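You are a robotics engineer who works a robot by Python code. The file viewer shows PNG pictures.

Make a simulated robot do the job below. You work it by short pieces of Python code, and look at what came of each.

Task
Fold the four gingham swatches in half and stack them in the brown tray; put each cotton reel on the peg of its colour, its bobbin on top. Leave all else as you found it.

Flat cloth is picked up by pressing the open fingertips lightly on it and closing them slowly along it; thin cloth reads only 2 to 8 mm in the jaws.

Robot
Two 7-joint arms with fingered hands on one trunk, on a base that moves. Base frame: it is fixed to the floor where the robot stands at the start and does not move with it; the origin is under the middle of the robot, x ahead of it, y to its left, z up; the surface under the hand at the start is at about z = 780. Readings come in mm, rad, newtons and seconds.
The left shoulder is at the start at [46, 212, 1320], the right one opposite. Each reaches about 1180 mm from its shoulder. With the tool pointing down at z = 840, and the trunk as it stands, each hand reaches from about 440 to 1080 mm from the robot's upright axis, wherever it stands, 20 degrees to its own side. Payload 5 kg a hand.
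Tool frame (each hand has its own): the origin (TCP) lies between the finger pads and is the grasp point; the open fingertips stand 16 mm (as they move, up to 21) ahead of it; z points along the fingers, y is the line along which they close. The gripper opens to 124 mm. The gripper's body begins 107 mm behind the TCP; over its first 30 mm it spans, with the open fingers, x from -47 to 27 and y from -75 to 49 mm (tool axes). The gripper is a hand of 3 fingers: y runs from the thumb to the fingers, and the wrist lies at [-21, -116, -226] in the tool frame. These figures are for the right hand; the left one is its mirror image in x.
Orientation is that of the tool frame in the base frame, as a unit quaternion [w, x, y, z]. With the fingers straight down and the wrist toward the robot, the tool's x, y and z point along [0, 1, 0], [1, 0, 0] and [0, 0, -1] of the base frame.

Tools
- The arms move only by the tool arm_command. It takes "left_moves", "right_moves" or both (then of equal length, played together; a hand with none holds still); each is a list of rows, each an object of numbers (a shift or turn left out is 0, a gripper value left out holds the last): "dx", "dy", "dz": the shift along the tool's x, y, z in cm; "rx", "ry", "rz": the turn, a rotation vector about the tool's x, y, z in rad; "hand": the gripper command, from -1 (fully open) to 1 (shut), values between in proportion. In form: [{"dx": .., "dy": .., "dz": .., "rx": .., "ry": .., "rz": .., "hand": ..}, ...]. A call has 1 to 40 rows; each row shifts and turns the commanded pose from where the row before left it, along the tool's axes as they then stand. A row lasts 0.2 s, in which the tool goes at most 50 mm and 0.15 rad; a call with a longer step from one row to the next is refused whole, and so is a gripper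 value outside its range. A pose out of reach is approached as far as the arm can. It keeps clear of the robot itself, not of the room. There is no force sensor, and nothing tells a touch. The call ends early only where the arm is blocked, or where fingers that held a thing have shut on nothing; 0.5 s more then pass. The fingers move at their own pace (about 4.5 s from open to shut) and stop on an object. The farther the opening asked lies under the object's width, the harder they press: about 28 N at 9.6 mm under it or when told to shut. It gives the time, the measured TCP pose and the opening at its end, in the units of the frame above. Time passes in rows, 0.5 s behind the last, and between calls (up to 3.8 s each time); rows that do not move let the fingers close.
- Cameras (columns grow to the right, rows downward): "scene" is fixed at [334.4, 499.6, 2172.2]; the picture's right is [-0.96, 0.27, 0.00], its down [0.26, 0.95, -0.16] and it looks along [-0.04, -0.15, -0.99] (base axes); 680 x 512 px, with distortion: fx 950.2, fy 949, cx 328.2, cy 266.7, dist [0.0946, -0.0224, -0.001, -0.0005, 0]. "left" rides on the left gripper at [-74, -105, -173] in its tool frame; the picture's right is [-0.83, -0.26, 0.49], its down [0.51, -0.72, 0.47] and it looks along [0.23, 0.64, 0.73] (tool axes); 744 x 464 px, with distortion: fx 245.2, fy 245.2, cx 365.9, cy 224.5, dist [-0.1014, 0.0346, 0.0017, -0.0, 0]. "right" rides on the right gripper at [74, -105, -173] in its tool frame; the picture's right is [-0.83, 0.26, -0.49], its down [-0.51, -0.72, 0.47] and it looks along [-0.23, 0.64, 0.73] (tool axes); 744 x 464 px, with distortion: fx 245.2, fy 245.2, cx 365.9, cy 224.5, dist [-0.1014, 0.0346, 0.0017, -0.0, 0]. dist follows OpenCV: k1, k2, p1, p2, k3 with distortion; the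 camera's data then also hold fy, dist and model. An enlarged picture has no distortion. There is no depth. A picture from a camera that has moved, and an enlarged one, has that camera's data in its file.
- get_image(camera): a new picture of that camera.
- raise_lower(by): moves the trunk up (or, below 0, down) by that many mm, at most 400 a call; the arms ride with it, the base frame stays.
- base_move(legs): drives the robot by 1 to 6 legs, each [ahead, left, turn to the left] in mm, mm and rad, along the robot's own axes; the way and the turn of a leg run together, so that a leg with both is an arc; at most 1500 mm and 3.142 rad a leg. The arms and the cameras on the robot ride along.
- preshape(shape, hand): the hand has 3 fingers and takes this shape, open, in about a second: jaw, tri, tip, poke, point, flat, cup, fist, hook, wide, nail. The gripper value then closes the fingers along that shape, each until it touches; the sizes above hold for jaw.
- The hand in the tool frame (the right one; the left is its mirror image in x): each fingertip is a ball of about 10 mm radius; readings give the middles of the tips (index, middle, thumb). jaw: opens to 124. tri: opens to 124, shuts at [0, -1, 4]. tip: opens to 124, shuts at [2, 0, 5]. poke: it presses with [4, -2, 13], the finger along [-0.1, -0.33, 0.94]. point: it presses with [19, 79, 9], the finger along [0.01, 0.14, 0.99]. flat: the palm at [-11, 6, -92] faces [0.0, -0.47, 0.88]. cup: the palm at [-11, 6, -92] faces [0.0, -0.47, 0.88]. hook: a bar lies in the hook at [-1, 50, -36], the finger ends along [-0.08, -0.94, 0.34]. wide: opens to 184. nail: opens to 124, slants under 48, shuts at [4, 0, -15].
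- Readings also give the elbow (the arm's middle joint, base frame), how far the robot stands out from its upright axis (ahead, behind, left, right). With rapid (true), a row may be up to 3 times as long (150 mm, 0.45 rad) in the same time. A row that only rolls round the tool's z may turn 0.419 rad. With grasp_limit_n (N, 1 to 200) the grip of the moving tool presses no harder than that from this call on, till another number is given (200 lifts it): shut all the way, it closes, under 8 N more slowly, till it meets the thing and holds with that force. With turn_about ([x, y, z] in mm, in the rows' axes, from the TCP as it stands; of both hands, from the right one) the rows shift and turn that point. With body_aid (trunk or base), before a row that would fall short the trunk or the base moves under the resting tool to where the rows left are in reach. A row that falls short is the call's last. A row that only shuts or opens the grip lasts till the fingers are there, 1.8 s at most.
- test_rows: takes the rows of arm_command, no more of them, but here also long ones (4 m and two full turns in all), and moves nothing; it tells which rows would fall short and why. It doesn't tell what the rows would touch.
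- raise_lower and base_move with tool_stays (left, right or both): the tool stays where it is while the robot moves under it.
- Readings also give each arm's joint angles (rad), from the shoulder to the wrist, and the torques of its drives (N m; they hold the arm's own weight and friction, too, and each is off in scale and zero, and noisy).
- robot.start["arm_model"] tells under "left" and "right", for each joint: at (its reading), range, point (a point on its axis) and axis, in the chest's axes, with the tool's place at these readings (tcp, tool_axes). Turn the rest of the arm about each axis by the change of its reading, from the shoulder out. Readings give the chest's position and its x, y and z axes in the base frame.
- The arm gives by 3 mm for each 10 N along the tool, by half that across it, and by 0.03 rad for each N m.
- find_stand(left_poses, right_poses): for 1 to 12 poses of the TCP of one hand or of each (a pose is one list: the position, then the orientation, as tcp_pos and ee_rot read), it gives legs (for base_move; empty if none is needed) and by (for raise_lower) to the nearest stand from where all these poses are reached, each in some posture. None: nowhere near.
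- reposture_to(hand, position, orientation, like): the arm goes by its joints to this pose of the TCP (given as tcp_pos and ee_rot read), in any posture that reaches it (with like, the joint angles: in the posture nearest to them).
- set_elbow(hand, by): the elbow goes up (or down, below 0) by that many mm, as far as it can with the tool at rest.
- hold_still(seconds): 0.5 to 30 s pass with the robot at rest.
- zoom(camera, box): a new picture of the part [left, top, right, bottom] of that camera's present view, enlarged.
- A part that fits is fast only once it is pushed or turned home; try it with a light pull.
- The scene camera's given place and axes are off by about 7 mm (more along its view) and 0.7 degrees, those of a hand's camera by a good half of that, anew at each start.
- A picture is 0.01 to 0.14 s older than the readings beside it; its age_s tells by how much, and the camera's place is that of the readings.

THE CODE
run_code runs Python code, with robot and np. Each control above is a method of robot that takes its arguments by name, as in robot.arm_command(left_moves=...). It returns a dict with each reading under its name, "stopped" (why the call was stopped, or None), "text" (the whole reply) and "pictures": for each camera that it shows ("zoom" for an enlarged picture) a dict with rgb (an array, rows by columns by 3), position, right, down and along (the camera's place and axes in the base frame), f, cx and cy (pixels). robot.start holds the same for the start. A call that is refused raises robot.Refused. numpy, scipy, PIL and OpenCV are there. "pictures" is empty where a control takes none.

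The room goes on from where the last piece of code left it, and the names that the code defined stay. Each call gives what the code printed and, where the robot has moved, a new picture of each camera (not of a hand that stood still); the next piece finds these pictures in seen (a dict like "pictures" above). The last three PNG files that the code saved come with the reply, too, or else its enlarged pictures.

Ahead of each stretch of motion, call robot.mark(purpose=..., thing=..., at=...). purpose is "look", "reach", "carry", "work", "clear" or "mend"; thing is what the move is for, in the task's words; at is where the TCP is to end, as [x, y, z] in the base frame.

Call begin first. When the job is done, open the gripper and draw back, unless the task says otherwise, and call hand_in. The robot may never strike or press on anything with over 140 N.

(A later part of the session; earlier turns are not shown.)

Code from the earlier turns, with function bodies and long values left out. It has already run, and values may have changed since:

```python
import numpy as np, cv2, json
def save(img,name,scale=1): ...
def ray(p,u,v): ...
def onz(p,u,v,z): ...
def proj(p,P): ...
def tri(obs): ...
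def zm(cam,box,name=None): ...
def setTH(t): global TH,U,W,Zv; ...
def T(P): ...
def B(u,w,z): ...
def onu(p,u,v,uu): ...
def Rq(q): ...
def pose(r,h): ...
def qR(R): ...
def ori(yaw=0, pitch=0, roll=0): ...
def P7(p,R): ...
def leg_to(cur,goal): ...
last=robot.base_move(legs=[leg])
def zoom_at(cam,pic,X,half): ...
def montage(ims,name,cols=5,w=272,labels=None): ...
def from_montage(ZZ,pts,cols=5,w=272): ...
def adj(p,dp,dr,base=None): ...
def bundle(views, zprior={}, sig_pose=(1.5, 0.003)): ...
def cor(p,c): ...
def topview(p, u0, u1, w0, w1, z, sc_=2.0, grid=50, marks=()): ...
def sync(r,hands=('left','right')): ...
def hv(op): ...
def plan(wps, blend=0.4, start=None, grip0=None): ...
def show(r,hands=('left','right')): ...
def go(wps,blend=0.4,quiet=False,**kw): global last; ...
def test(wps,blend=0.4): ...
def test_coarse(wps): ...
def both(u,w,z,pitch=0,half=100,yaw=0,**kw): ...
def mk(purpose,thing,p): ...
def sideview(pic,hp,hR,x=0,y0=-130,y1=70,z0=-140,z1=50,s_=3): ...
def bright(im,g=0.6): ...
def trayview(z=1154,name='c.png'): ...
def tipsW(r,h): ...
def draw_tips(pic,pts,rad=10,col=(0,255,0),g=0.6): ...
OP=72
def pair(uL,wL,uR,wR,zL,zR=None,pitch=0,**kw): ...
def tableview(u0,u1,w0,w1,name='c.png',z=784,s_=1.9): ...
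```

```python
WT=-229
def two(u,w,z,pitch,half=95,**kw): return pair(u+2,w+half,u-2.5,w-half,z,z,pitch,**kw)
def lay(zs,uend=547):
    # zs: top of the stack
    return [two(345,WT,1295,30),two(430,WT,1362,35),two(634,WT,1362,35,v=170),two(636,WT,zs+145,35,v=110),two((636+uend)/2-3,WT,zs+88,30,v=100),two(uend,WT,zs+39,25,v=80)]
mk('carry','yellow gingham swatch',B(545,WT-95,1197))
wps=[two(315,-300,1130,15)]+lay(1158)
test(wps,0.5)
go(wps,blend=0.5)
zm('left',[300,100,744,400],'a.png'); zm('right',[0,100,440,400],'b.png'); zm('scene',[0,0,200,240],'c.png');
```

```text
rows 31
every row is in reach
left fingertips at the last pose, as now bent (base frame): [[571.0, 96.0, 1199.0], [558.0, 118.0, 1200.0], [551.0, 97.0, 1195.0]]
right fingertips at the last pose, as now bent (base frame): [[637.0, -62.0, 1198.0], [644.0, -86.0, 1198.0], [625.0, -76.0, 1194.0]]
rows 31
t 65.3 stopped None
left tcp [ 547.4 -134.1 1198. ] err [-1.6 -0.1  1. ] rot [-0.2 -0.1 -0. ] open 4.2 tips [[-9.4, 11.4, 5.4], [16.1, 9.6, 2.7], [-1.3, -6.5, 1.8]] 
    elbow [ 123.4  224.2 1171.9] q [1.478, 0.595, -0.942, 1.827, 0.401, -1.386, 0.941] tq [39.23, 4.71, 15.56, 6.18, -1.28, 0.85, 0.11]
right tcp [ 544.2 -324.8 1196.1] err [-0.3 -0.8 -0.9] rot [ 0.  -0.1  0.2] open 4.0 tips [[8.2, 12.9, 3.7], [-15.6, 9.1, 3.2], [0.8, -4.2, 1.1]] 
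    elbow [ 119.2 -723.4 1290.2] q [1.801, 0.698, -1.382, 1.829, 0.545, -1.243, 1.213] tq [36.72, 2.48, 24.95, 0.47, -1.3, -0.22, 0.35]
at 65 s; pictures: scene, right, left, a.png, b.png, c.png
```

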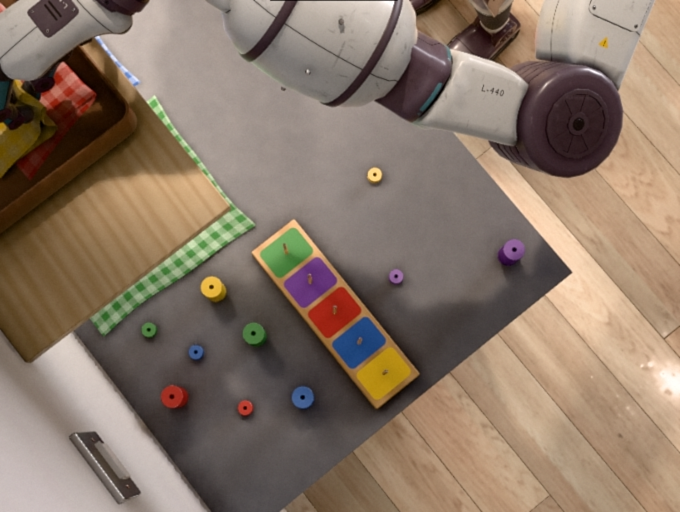

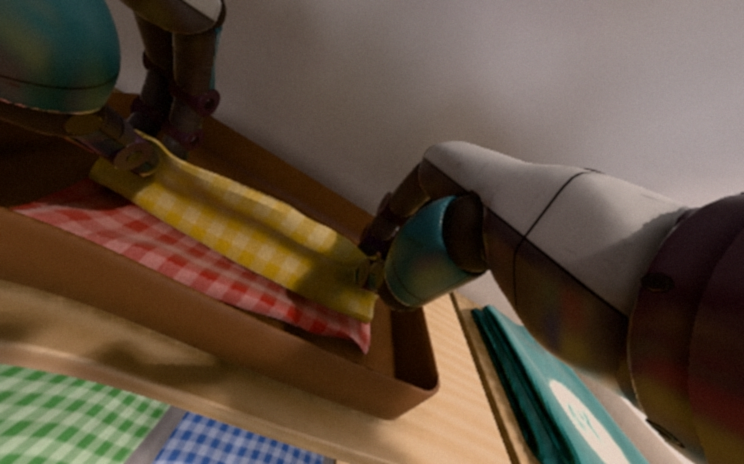

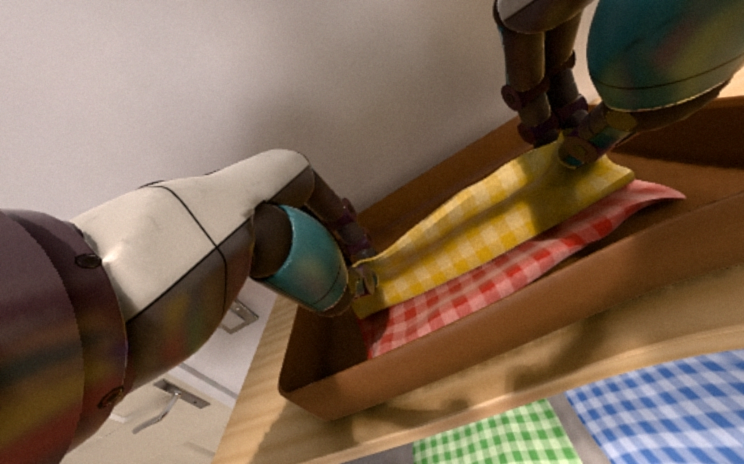

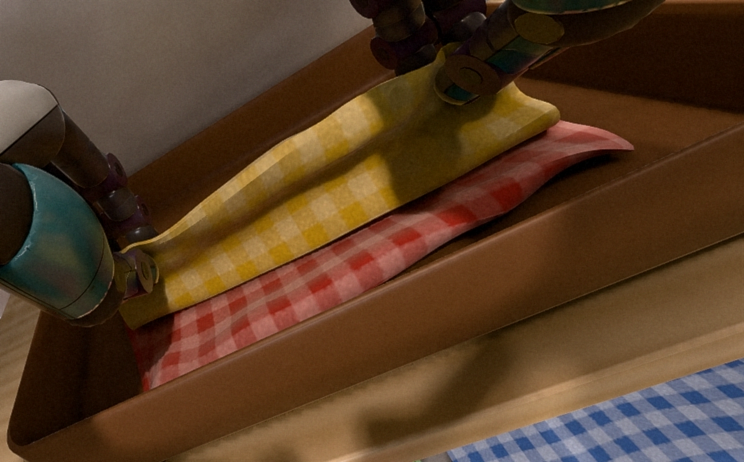

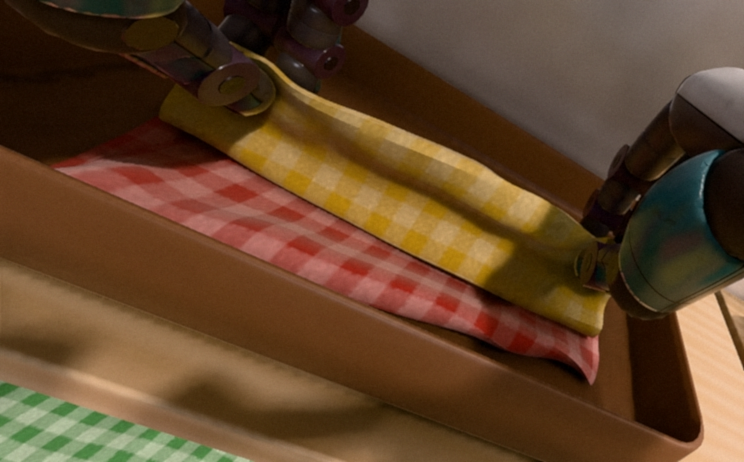

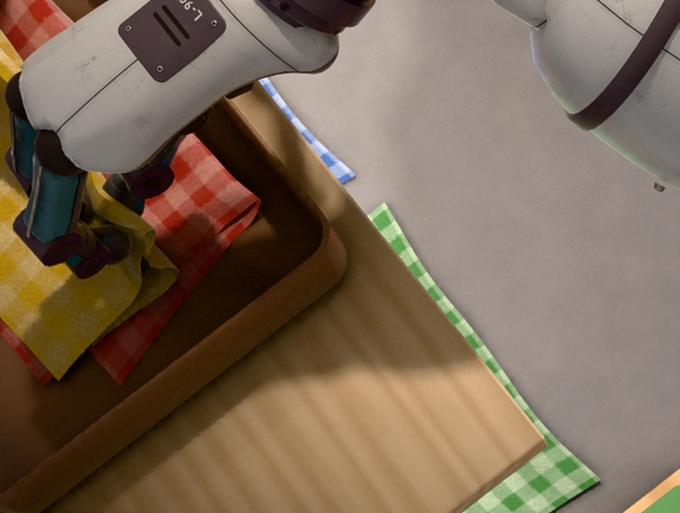

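```python
zz=zm('scene',[0,90,90,190]); save(bright(zz['rgb'],0.55),'a.png',1.5)
save(bright(topview(cor(zz,'scene'),480,680,-200,-50,1165,4,grid=20),0.55),'b.png')
zz=zm('left',[520,110,700,230]); save(bright(zz['rgb'],0.6),'c.png')
```

```text
at 65 s; pictures: a.png, b.png, c.png
```

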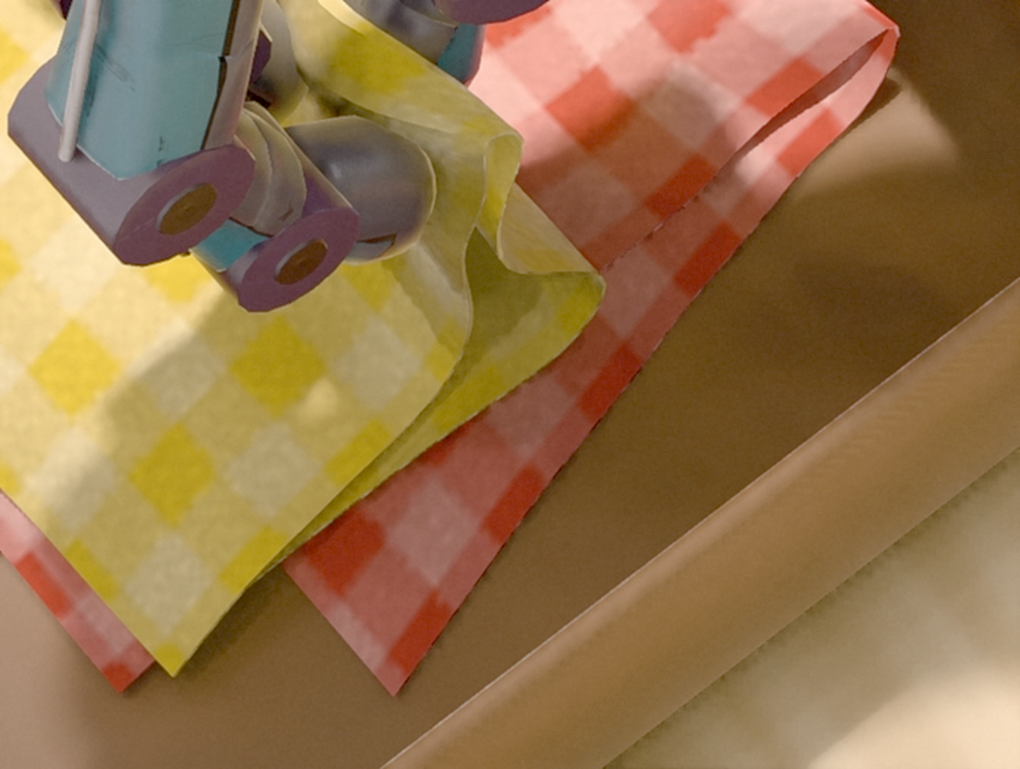

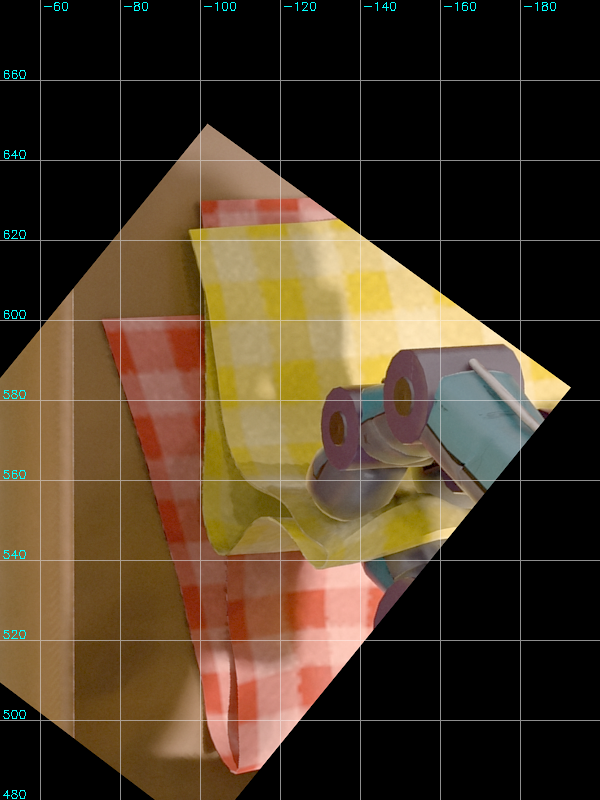

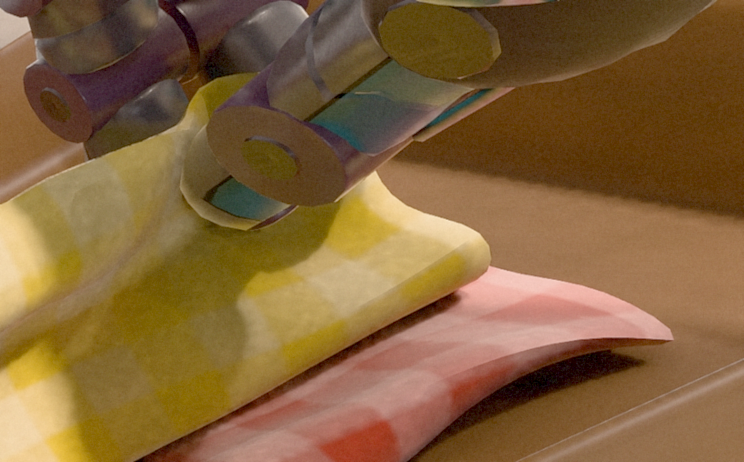

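```python
mk('carry','yellow gingham swatch',B(524,WT-95,1195))
go([two(526,WT,1195,25,v=45)],blend=0.2)
zz=zm('scene',[0,70,110,190]); save(bright(zz['rgb'],0.55),'a.png',1.5)
zz=zm('left',[500,90,744,260]); save(bright(zz['rgb'],0.6),'b.png')
zz=zm('right',[0,90,244,260]); save(bright(zz['rgb'],0.6),'c.png')
```

```text
rows 4
t 66.4 stopped None
left tcp [ 526.2 -134.  1196.8] err [-1.8  0.   1.8] rot [-0.2 -0.1 -0. ] open 4.2 tips [[-9.4, 11.4, 5.4], [16.1, 9.6, 2.7], [-1.3, -6.5, 1.8]] 
    elbow [ 116.3  232.8 1168.2] q [1.461, 0.613, -0.935, 1.887, 0.396, -1.419, 0.958] tq [38.07, 4.56, 16.31, 5.6, -1.37, 0.74, 0.08]
right tcp [ 522.5 -324.5 1194.3] err [-1.  -0.5 -0.7] rot [ 0.  -0.1  0.2] open 4.0 tips [[8.2, 12.9, 3.7], [-15.6, 9.1, 3.2], [0.8, -4.2, 1.1]] 
    elbow [ 111.8 -732.1 1286.9] q [1.789, 0.721, -1.374, 1.89, 0.534, -1.276, 1.232] tq [35.64, 3.48, 24.89, -0.14, -1.29, -0.11, 0.37]
at 67 s; pictures: scene, right, left, a.png, b.png, c.png
```

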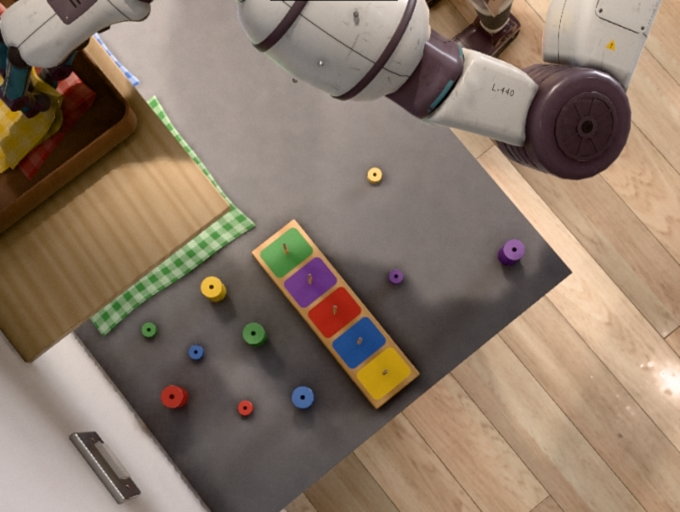

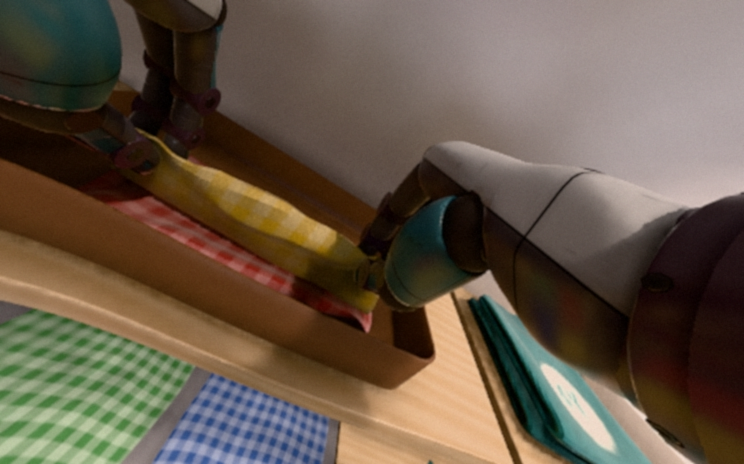

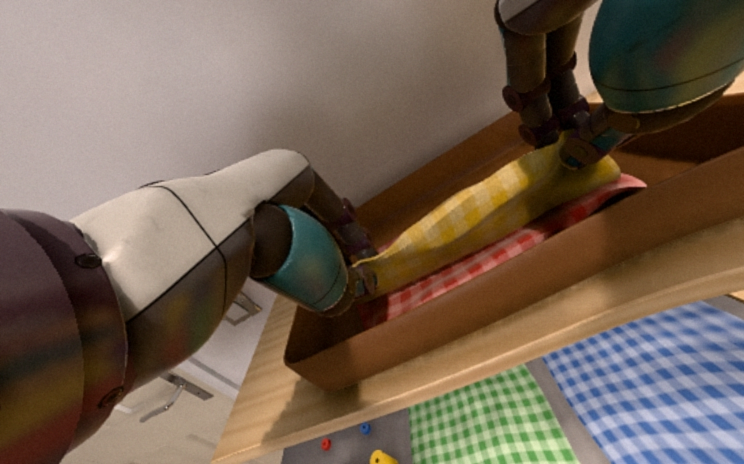

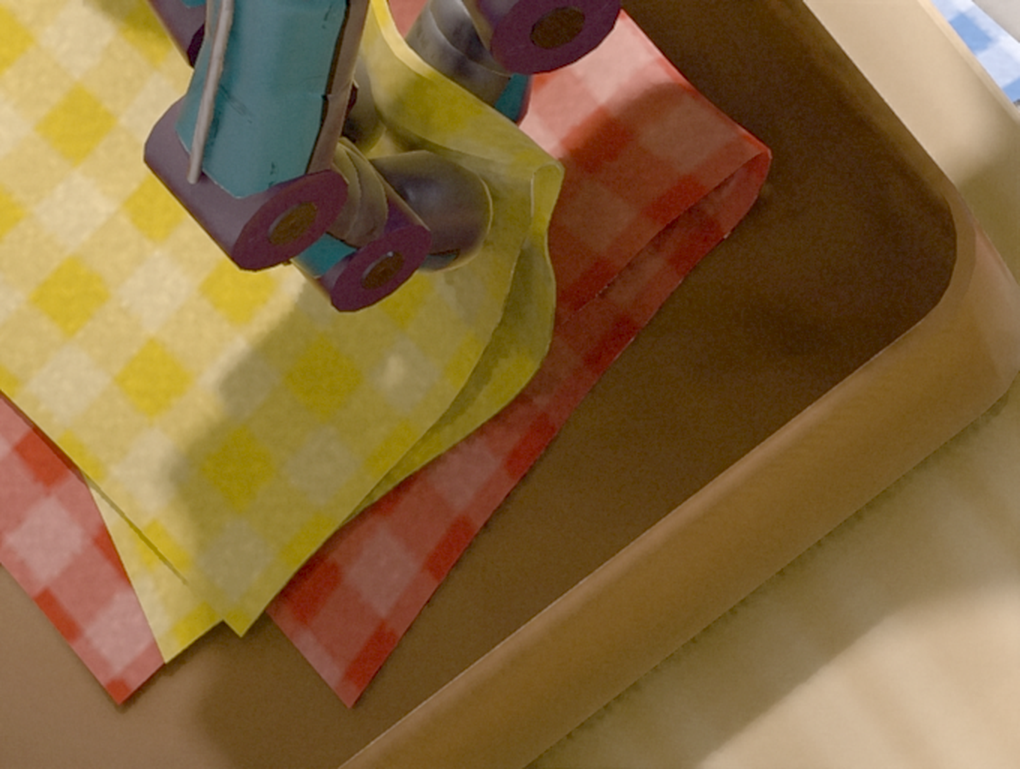

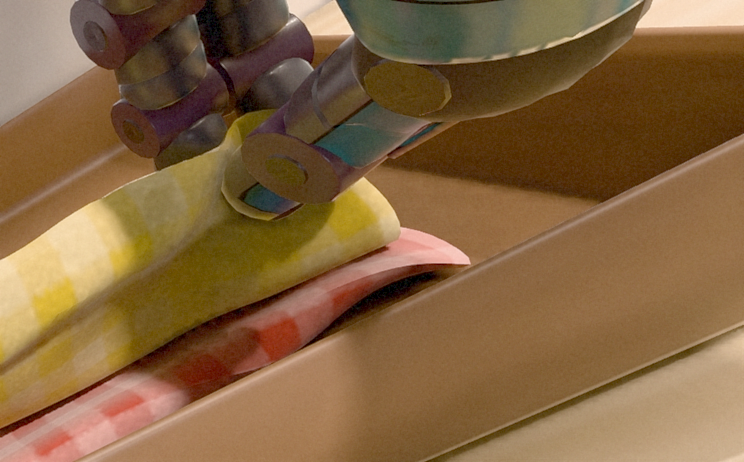

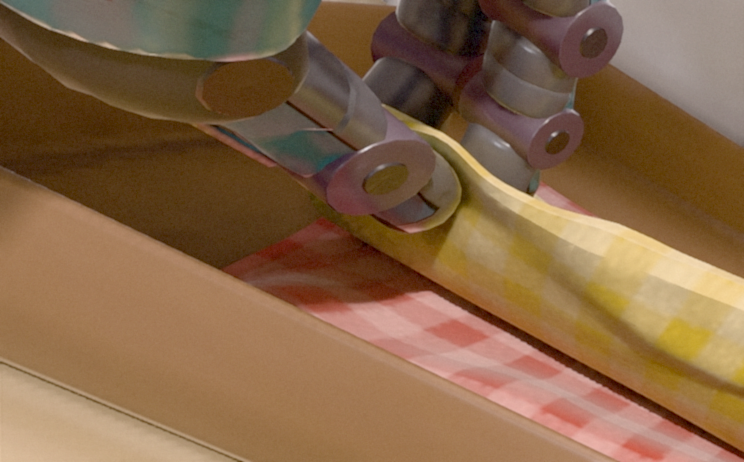

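```python
mk('clear','yellow gingham swatch',B(520,WT-95,1290))
go([two(529,WT,1199,25,t=0.9,gl=hv(26),gr=hv(26)),two(528,WT,1212,25,t=0.6),two(522,WT,1232,22,t=0.5,gl=hv(34),gr=hv(34)),two(520,WT,1290,15,v=110,gl=hv(OP),gr=hv(OP))],blend=0.3)
zz=zm('scene',[0,0,150,200]); save(bright(zz['rgb'],0.6),'a.png',1.3)
trayview(1162,'c.png')
```

```text
rows 15
t 70.8 stopped None
left tcp [ 520.2 -133.3 1291.9] err [-1.8  0.7  1.9] rot [ 0.1 -0.3  0.1] open 69.2 tips [[-7.8, 45.0, 5.0], [15.3, 45.1, 4.7], [0.6, -46.2, 3.4]] 
    elbow [ 153.6  203.2 1236.8] q [1.644, 0.541, -0.871, 1.765, 0.648, -1.621, 0.841] tq [40.12, 2.04, 13.07, 5.01, -0.98, 1.25, 0.24]
right tcp [ 516.7 -324.7 1289.7] err [-0.8 -0.7 -0.3] rot [ 0.3 -0.2  0.1] open 69.3 tips [[9.1, 45.2, 4.4], [-16.5, 44.5, 4.8], [-0.2, -45.6, 4.1]] 
    elbow [ 128.1 -710.8 1349.2] q [1.944, 0.665, -1.3, 1.766, 0.871, -1.405, 1.061] tq [38.13, -0.37, 24.53, 0.22, -0.96, 0.78, 0.47]
at 71 s; pictures: scene, right, left, a.png, c.png
```

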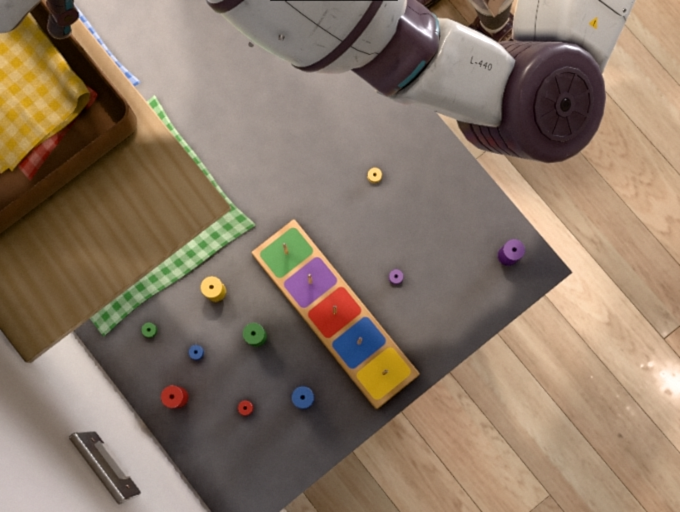

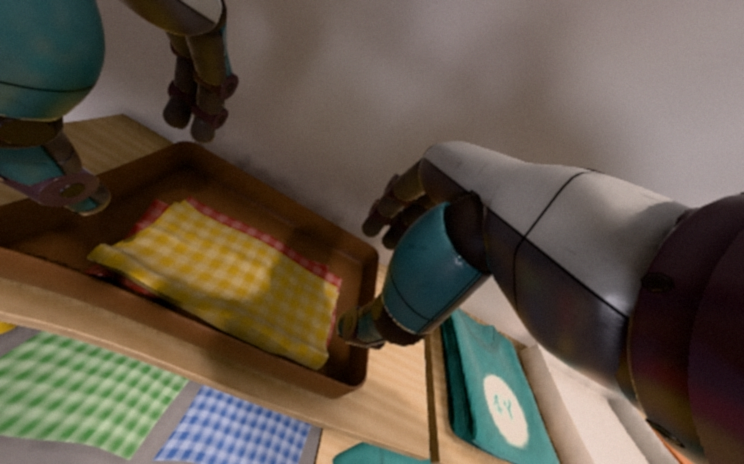

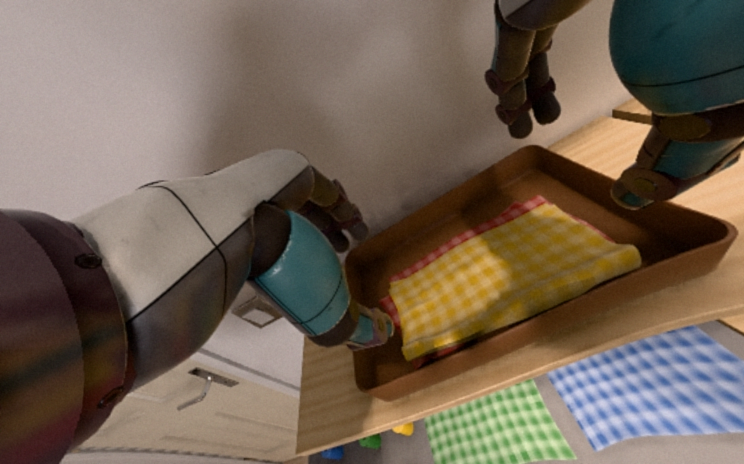

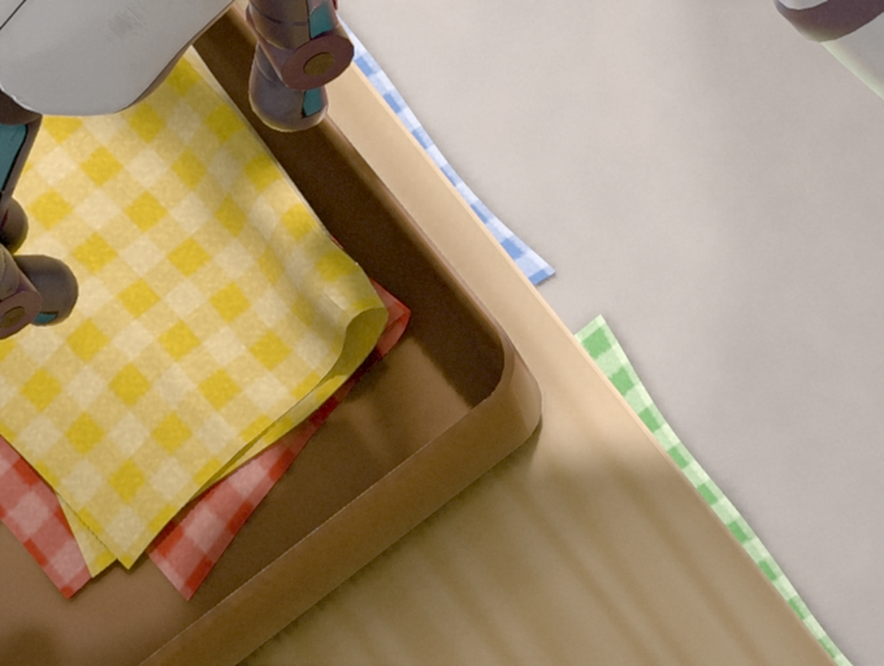

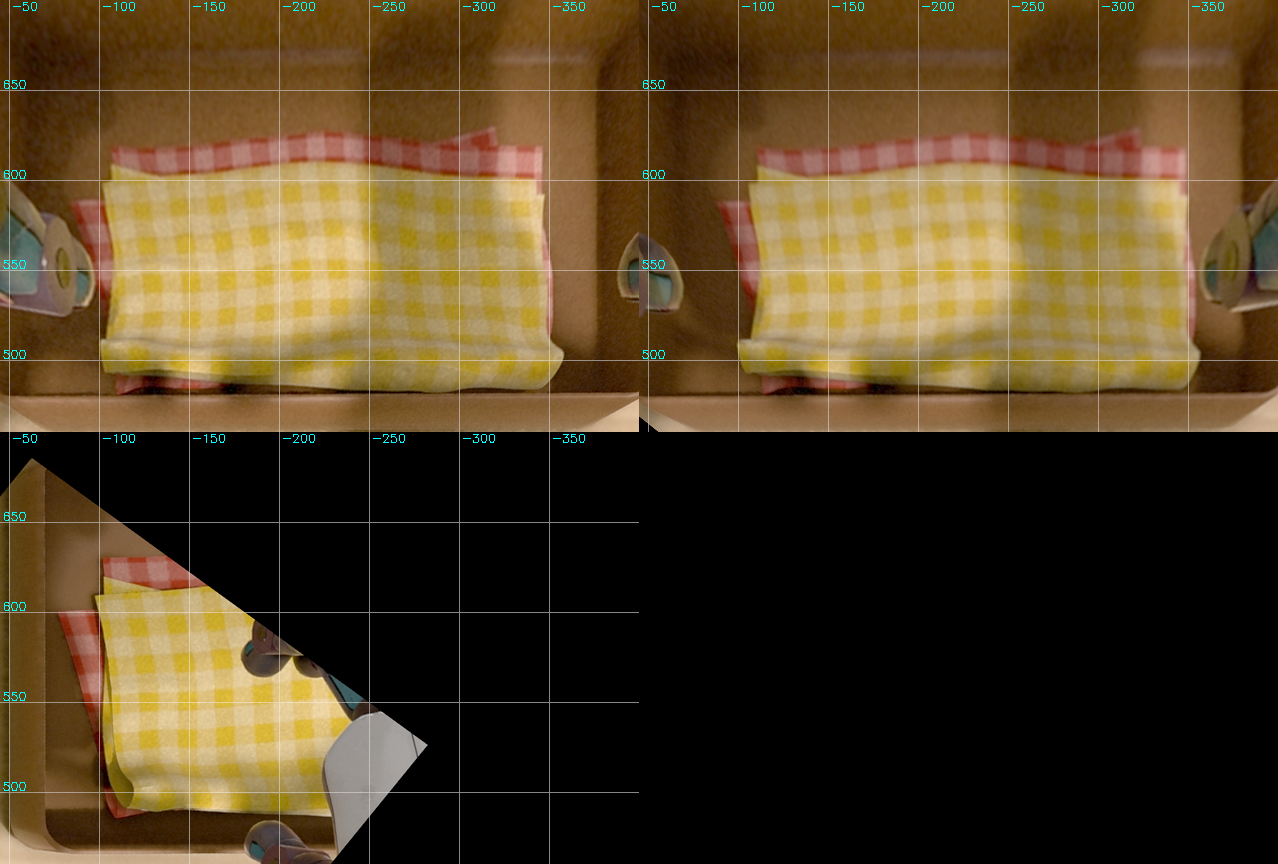

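```python
mk('reach','green gingham swatch',B(548,-189,795))
wps=[both(345,-180,1262,15,half=95),both(325,-115,1010,5,half=95),pair(400,1,392,-189,875),pair(480,1,472,-189,816,v=150)]
test(wps+[pair(558,1,548,-189,812),pair(558,1,548,-189,793)],0.5)
go(wps,blend=0.5)
def shelf_clear(r,h,shift=np.zeros(3)):
    p,R=pose(r,h); wr=T(p+R@np.array([-21 if h=='right' else 21,-116,-226]))+shift; el=T(np.array(r[h+'_elbow']))+0.5*shift
    out=[]
    for a in np.linspace(0,1,11):
        c=wr+(el-wr)*a; du=max(0,447-c[0]); dz=max(0,1122-c[2],c[2]-1145); out.append(np.hypot(du,dz))
    return np.array(out)
for h in ('left','right'): print(h,shelf_clear(last,h,np.array([78,0,-4])))
tableview(390,730,-265,85)
```

```text
rows 22
every row is in reach
left fingertips at the last pose, as now bent (base frame): [[554.0, 238.0, 790.0], [544.0, 259.0, 790.0], [467.0, 209.0, 791.0]]
right fingertips at the last pose, as now bent (base frame): [[615.0, 76.0, 788.0], [625.0, 53.0, 788.0], [535.0, 31.0, 789.0]]
rows 20
t 75.2 stopped None
left tcp [479.    0.8 817.3] err [-1.  -0.2  1.3] rot [-0.1 -0.1 -0.1] open 69.2 tips [[-7.8, 45.0, 5.0], [15.3, 45.1, 4.7], [0.6, -46.2, 3.4]] 
    elbow [   6.3  286.  1065.9] q [1.08, 0.75, -0.988, 1.618, 0.553, -1.082, 0.822] tq [32.54, 12.89, 15.48, 10.92, -0.59, 1.15, 0.21]
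right tcp [ 471.2 -189.3  815.3] err [-0.8 -0.3 -0.7] rot [-0.1  0.1 -0.1] open 69.5 tips [[9.1, 45.2, 4.4], [-16.5, 44.5, 4.8], [-0.4, -46.9, 4.3]] 
    elbow [ 153.4 -589.4 1146.9] q [1.506, 0.386, -1.621, 1.504, 0.572, -1.154, 1.368] tq [37.58, 0.37, 22.84, 4.92, -1.03, -0.08, 0.49]
left [ 83.1  92.5 115.5 145.9 179.9 215.8 252.8 290.5 328.7 367.2 405.9]
right [ 85.5  82.8  88.2 100.5 117.5 137.5 159.4 182.5 206.4 230.5 254.6]
at 75 s; pictures: scene, right, left, c.png
```

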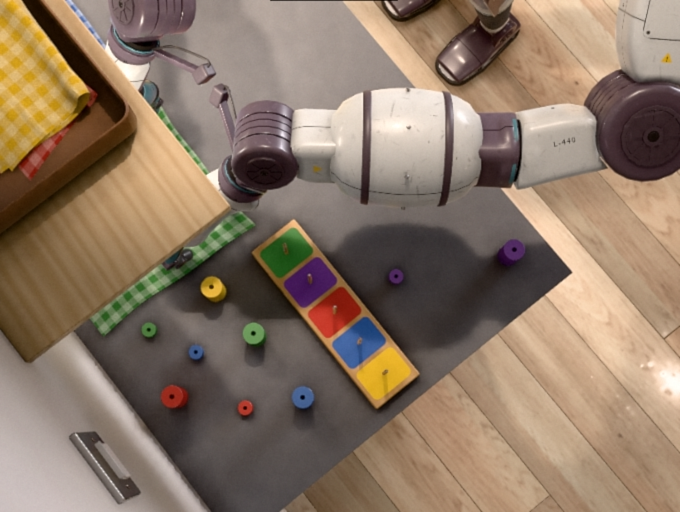

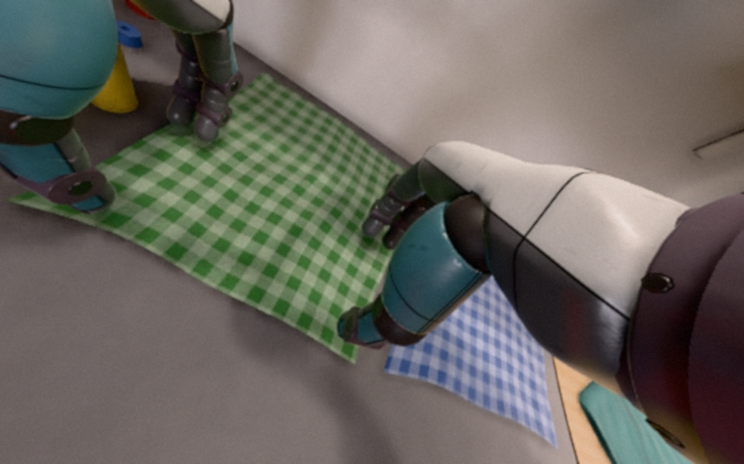

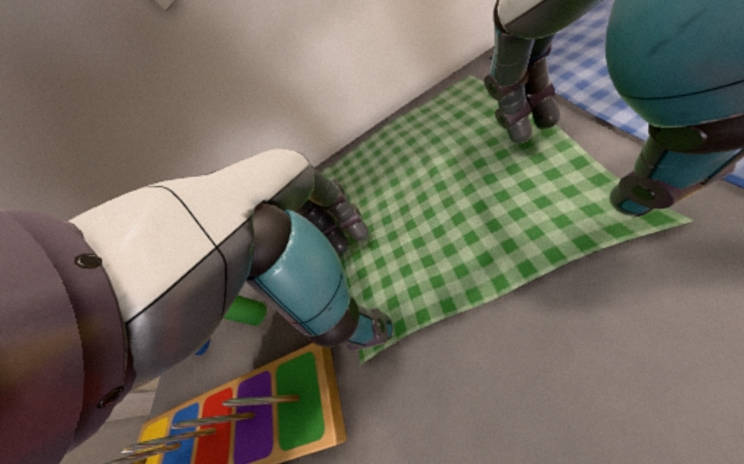

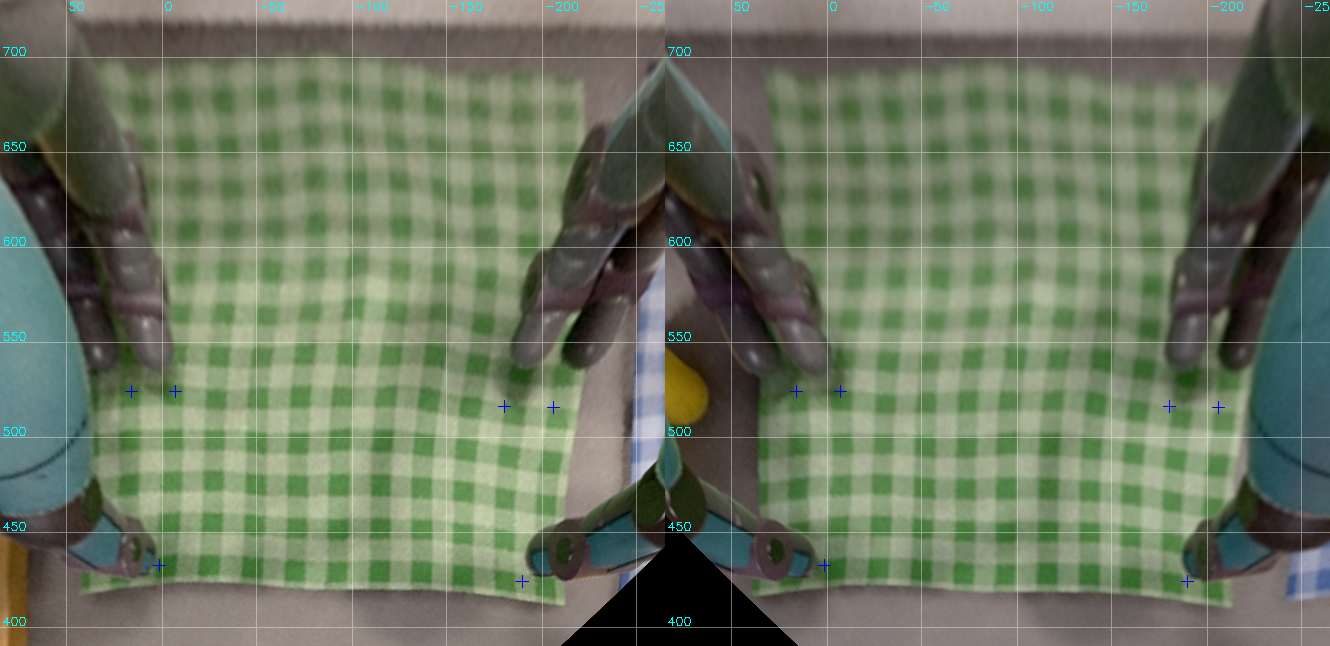

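```python
go([pair(558,1,546.5,-189,810,v=130),pair(558,1,546.5,-189,792.5,792.3,v=40)],blend=0.2)
```

```text
rows 7
t 77.1 stopped None
left tcp [557.7   0.9 798. ] err [-0.3 -0.1  5.5] rot [-0.  -0.4  0. ] open 71.2 tips [[-7.8, 45.0, 5.0], [15.3, 45.1, 4.7], [1.9, -47.0, 4.1]] 
    elbow [  52.6  232.5 1061.9] q [1.159, 0.614, -0.988, 1.333, 0.588, -0.99, 0.691] tq [33.14, 8.31, 9.8, 8.67, 0.27, 0.69, 0.18]
right tcp [ 545.  -188.9  793.3] err [-1.5  0.1  1. ] rot [ 0.1 -0.1 -0.1] open 69.7 tips [[9.1, 45.2, 4.4], [-16.5, 44.5, 4.8], [0.4, -46.1, 4.3]] 
    elbow [ 165.2 -543.5 1141.1] q [1.501, 0.286, -1.604, 1.223, 0.628, -1.014, 1.239] tq [38.48, 1.17, 18.64, 5.0, -0.39, 0.11, 0.43]
at 77 s; pictures: scene, right, left
```

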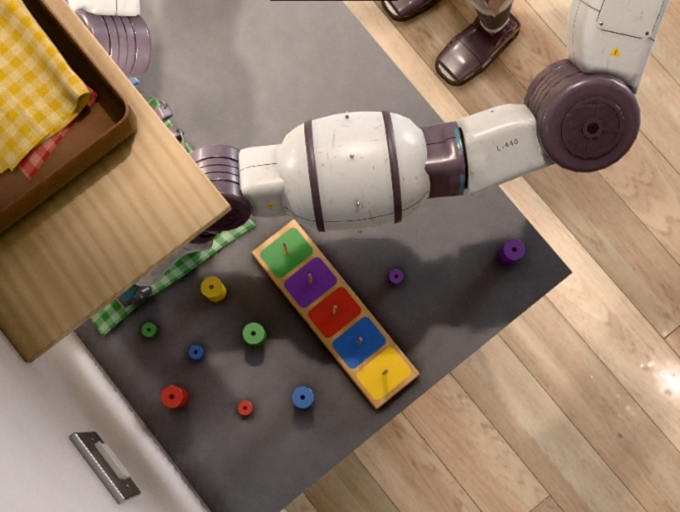

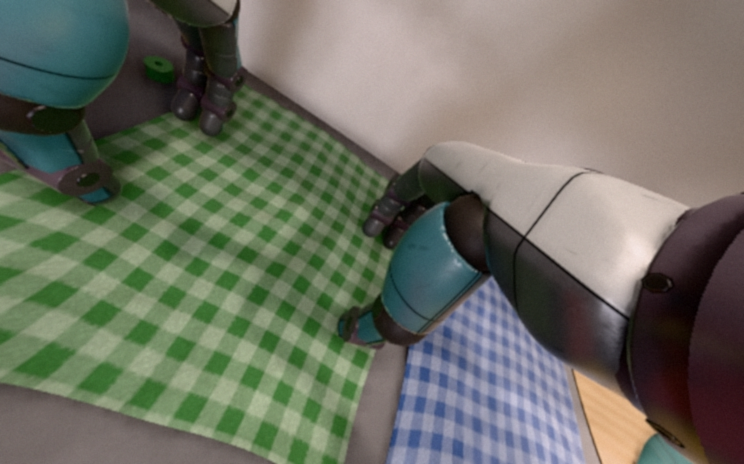

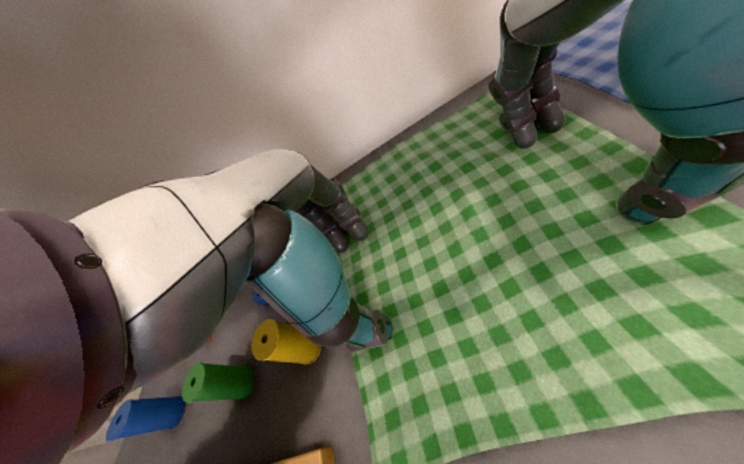

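```python
mk('work','green gingham swatch',B(546,-189,793))
go([pair(558,1,546.5,-189,792.8,790.3,t=0.2),pair(558,1,546.5,-189,791.5,788.8,gl=1.0,gr=1.0,t=2.8,ramp=True),dict(t=0.2)],blend=0.02)
zm('right',[0,60,420,400],'a.png'); zm('left',[330,60,744,400],'b.png'); tableview(390,730,-265,85)
```

```text
rows 16
t 83.4 stopped None
left tcp [556.9   1.7 797.8] err [-1.1  0.7  6.3] rot [-0.2 -0.5  0. ] open 7.4 tips [[-9.5, 12.2, 3.9], [15.2, 11.3, 2.8], [-1.9, -5.7, 0.5]] 
    elbow [  51.7  233.  1061. ] q [1.157, 0.616, -0.988, 1.335, 0.586, -0.986, 0.693] tq [32.05, 8.65, 9.23, 9.26, 0.19, 0.43, 0.02]
right tcp [ 544.7 -188.   792.5] err [-1.8  1.   3.7] rot [ 0.2 -0.3  0. ] open 8.4 tips [[6.9, 12.7, 4.1], [-15.3, 9.5, 2.7], [1.2, -5.0, -0.1]] 
    elbow [ 164.2 -543.1 1140. ] q [1.499, 0.286, -1.602, 1.225, 0.623, -1.011, 1.243] tq [37.41, 1.11, 16.31, 3.32, -0.11, -0.56, 0.17]
at 84 s; pictures: scene, right, left, a.png, b.png, c.png
```

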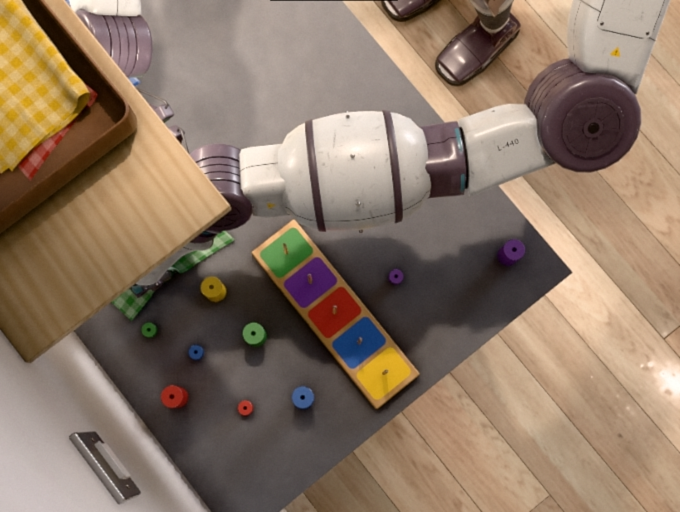

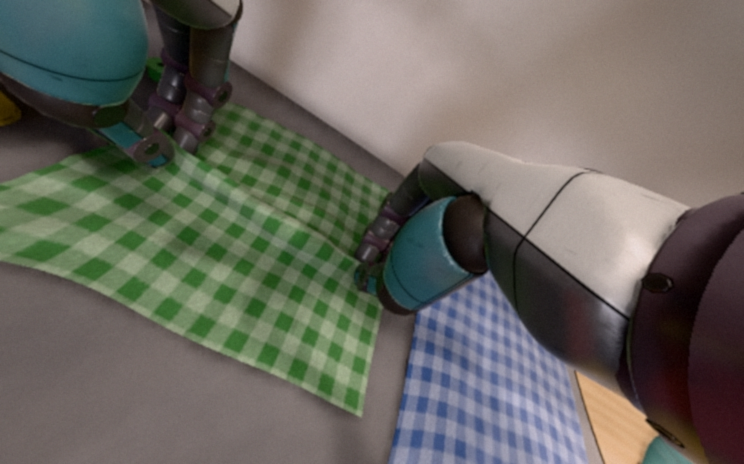

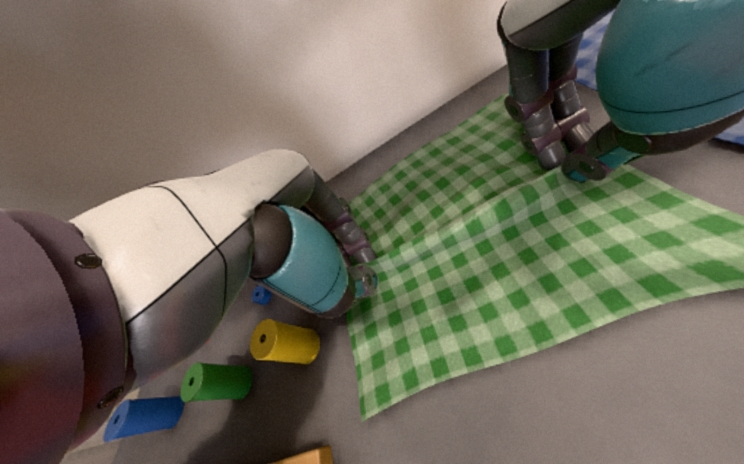

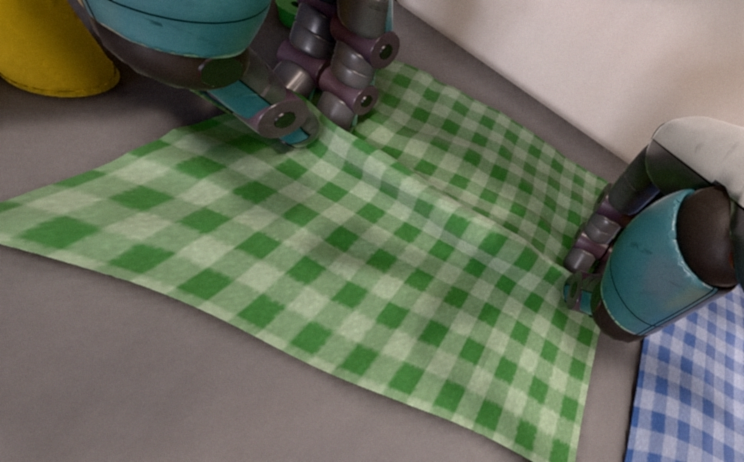

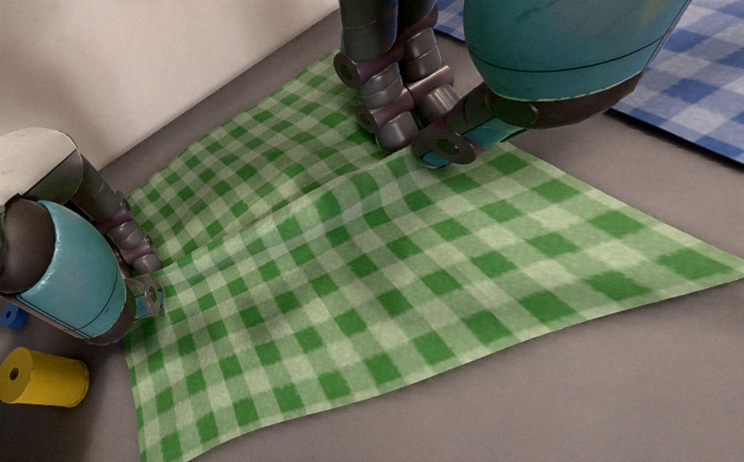

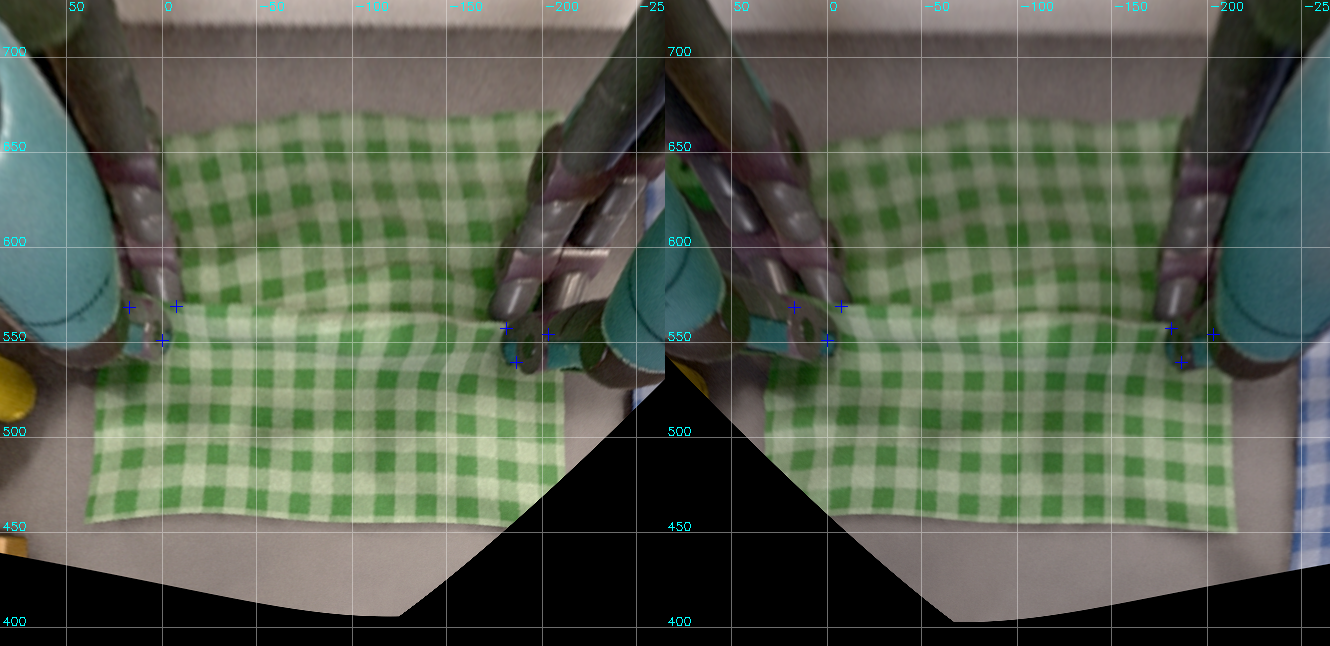

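```python
save(bright(zm('left',[510,115,640,205])['rgb'],0.7),'a.png'); save(bright(zm('right',[100,105,230,195])['rgb'],0.7),'b.png'); save(bright(zm('right',[300,210,420,310])['rgb'],0.7),'c.png')
```

```text
at 84 s; pictures: a.png, b.png, c.png
```

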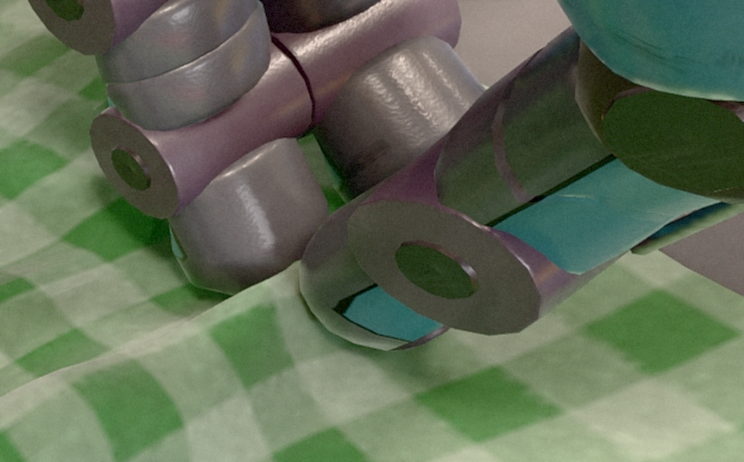

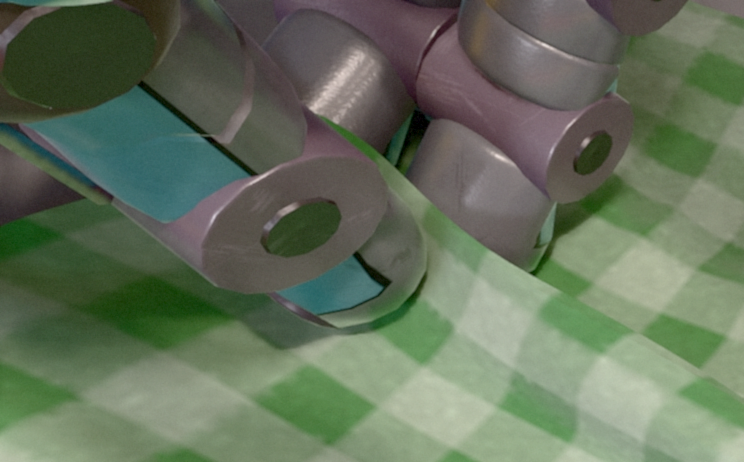

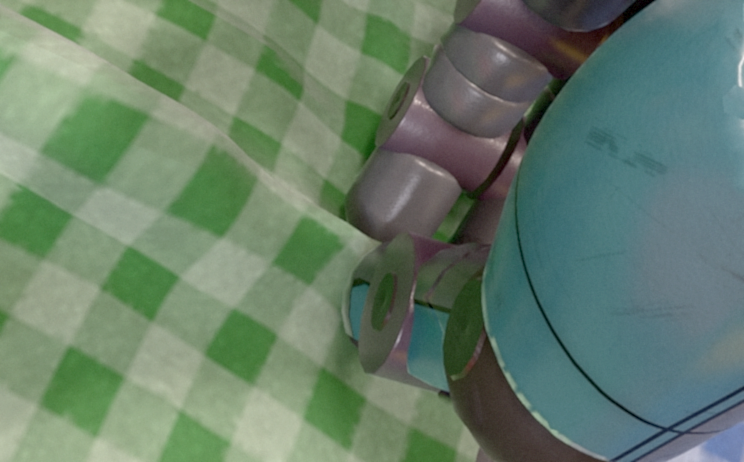

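```python
mk('mend','green gingham swatch',B(548,-189,793))
go([dict(right=(B(548,-189,797),ori()),gr=hv(36),t=0.6),dict(right=(B(557,-189,800),ori()),t=0.7),dict(right=(B(557,-189,789.3),ori()),v=35)],blend=0.15)
go([dict(right=(B(549,-189,788.3),ori()),gr=1.0,t=1.6,ramp=True),dict(t=0.2)],blend=0.02)
save(bright(zm('left',[490,100,660,220])['rgb'],0.7),'a.png'); zm('right',[0,60,420,400],'b.png'); tableview(390,730,-265,85)
```

```text
rows 9
t 85.7 stopped None
right tcp [ 555.5 -189.1  793.5] err [-1.5 -0.1  4.2] rot [ 0.1 -0.1 -0.1] open 35.3 tips [[8.7, 28.7, 5.4], [-14.2, 27.9, 4.7], [0.7, -29.0, 3.8]] 
    elbow [ 166.  -536.1 1139. ] q [1.499, 0.271, -1.59, 1.183, 0.639, -1.0, 1.21] tq [36.88, -0.99, 17.32, 3.63, -0.28, 0.15, 0.29]
rows 9
t 87.9 stopped None
right tcp [ 548.4 -189.1  792.3] err [-0.6 -0.1  4. ] rot [ 0.2 -0.4 -0.1] open 7.0 tips [[7.1, 12.5, 4.4], [-16.5, 8.8, 1.9], [2.0, -3.9, -0.9]] 
    elbow [ 165.8 -541.6 1141. ] q [1.504, 0.281, -1.609, 1.213, 0.63, -1.004, 1.241] tq [36.5, 1.05, 16.86, 2.76, -0.06, -0.75, 0.19]
at 88 s; pictures: scene, right, left, a.png, b.png, c.png
```

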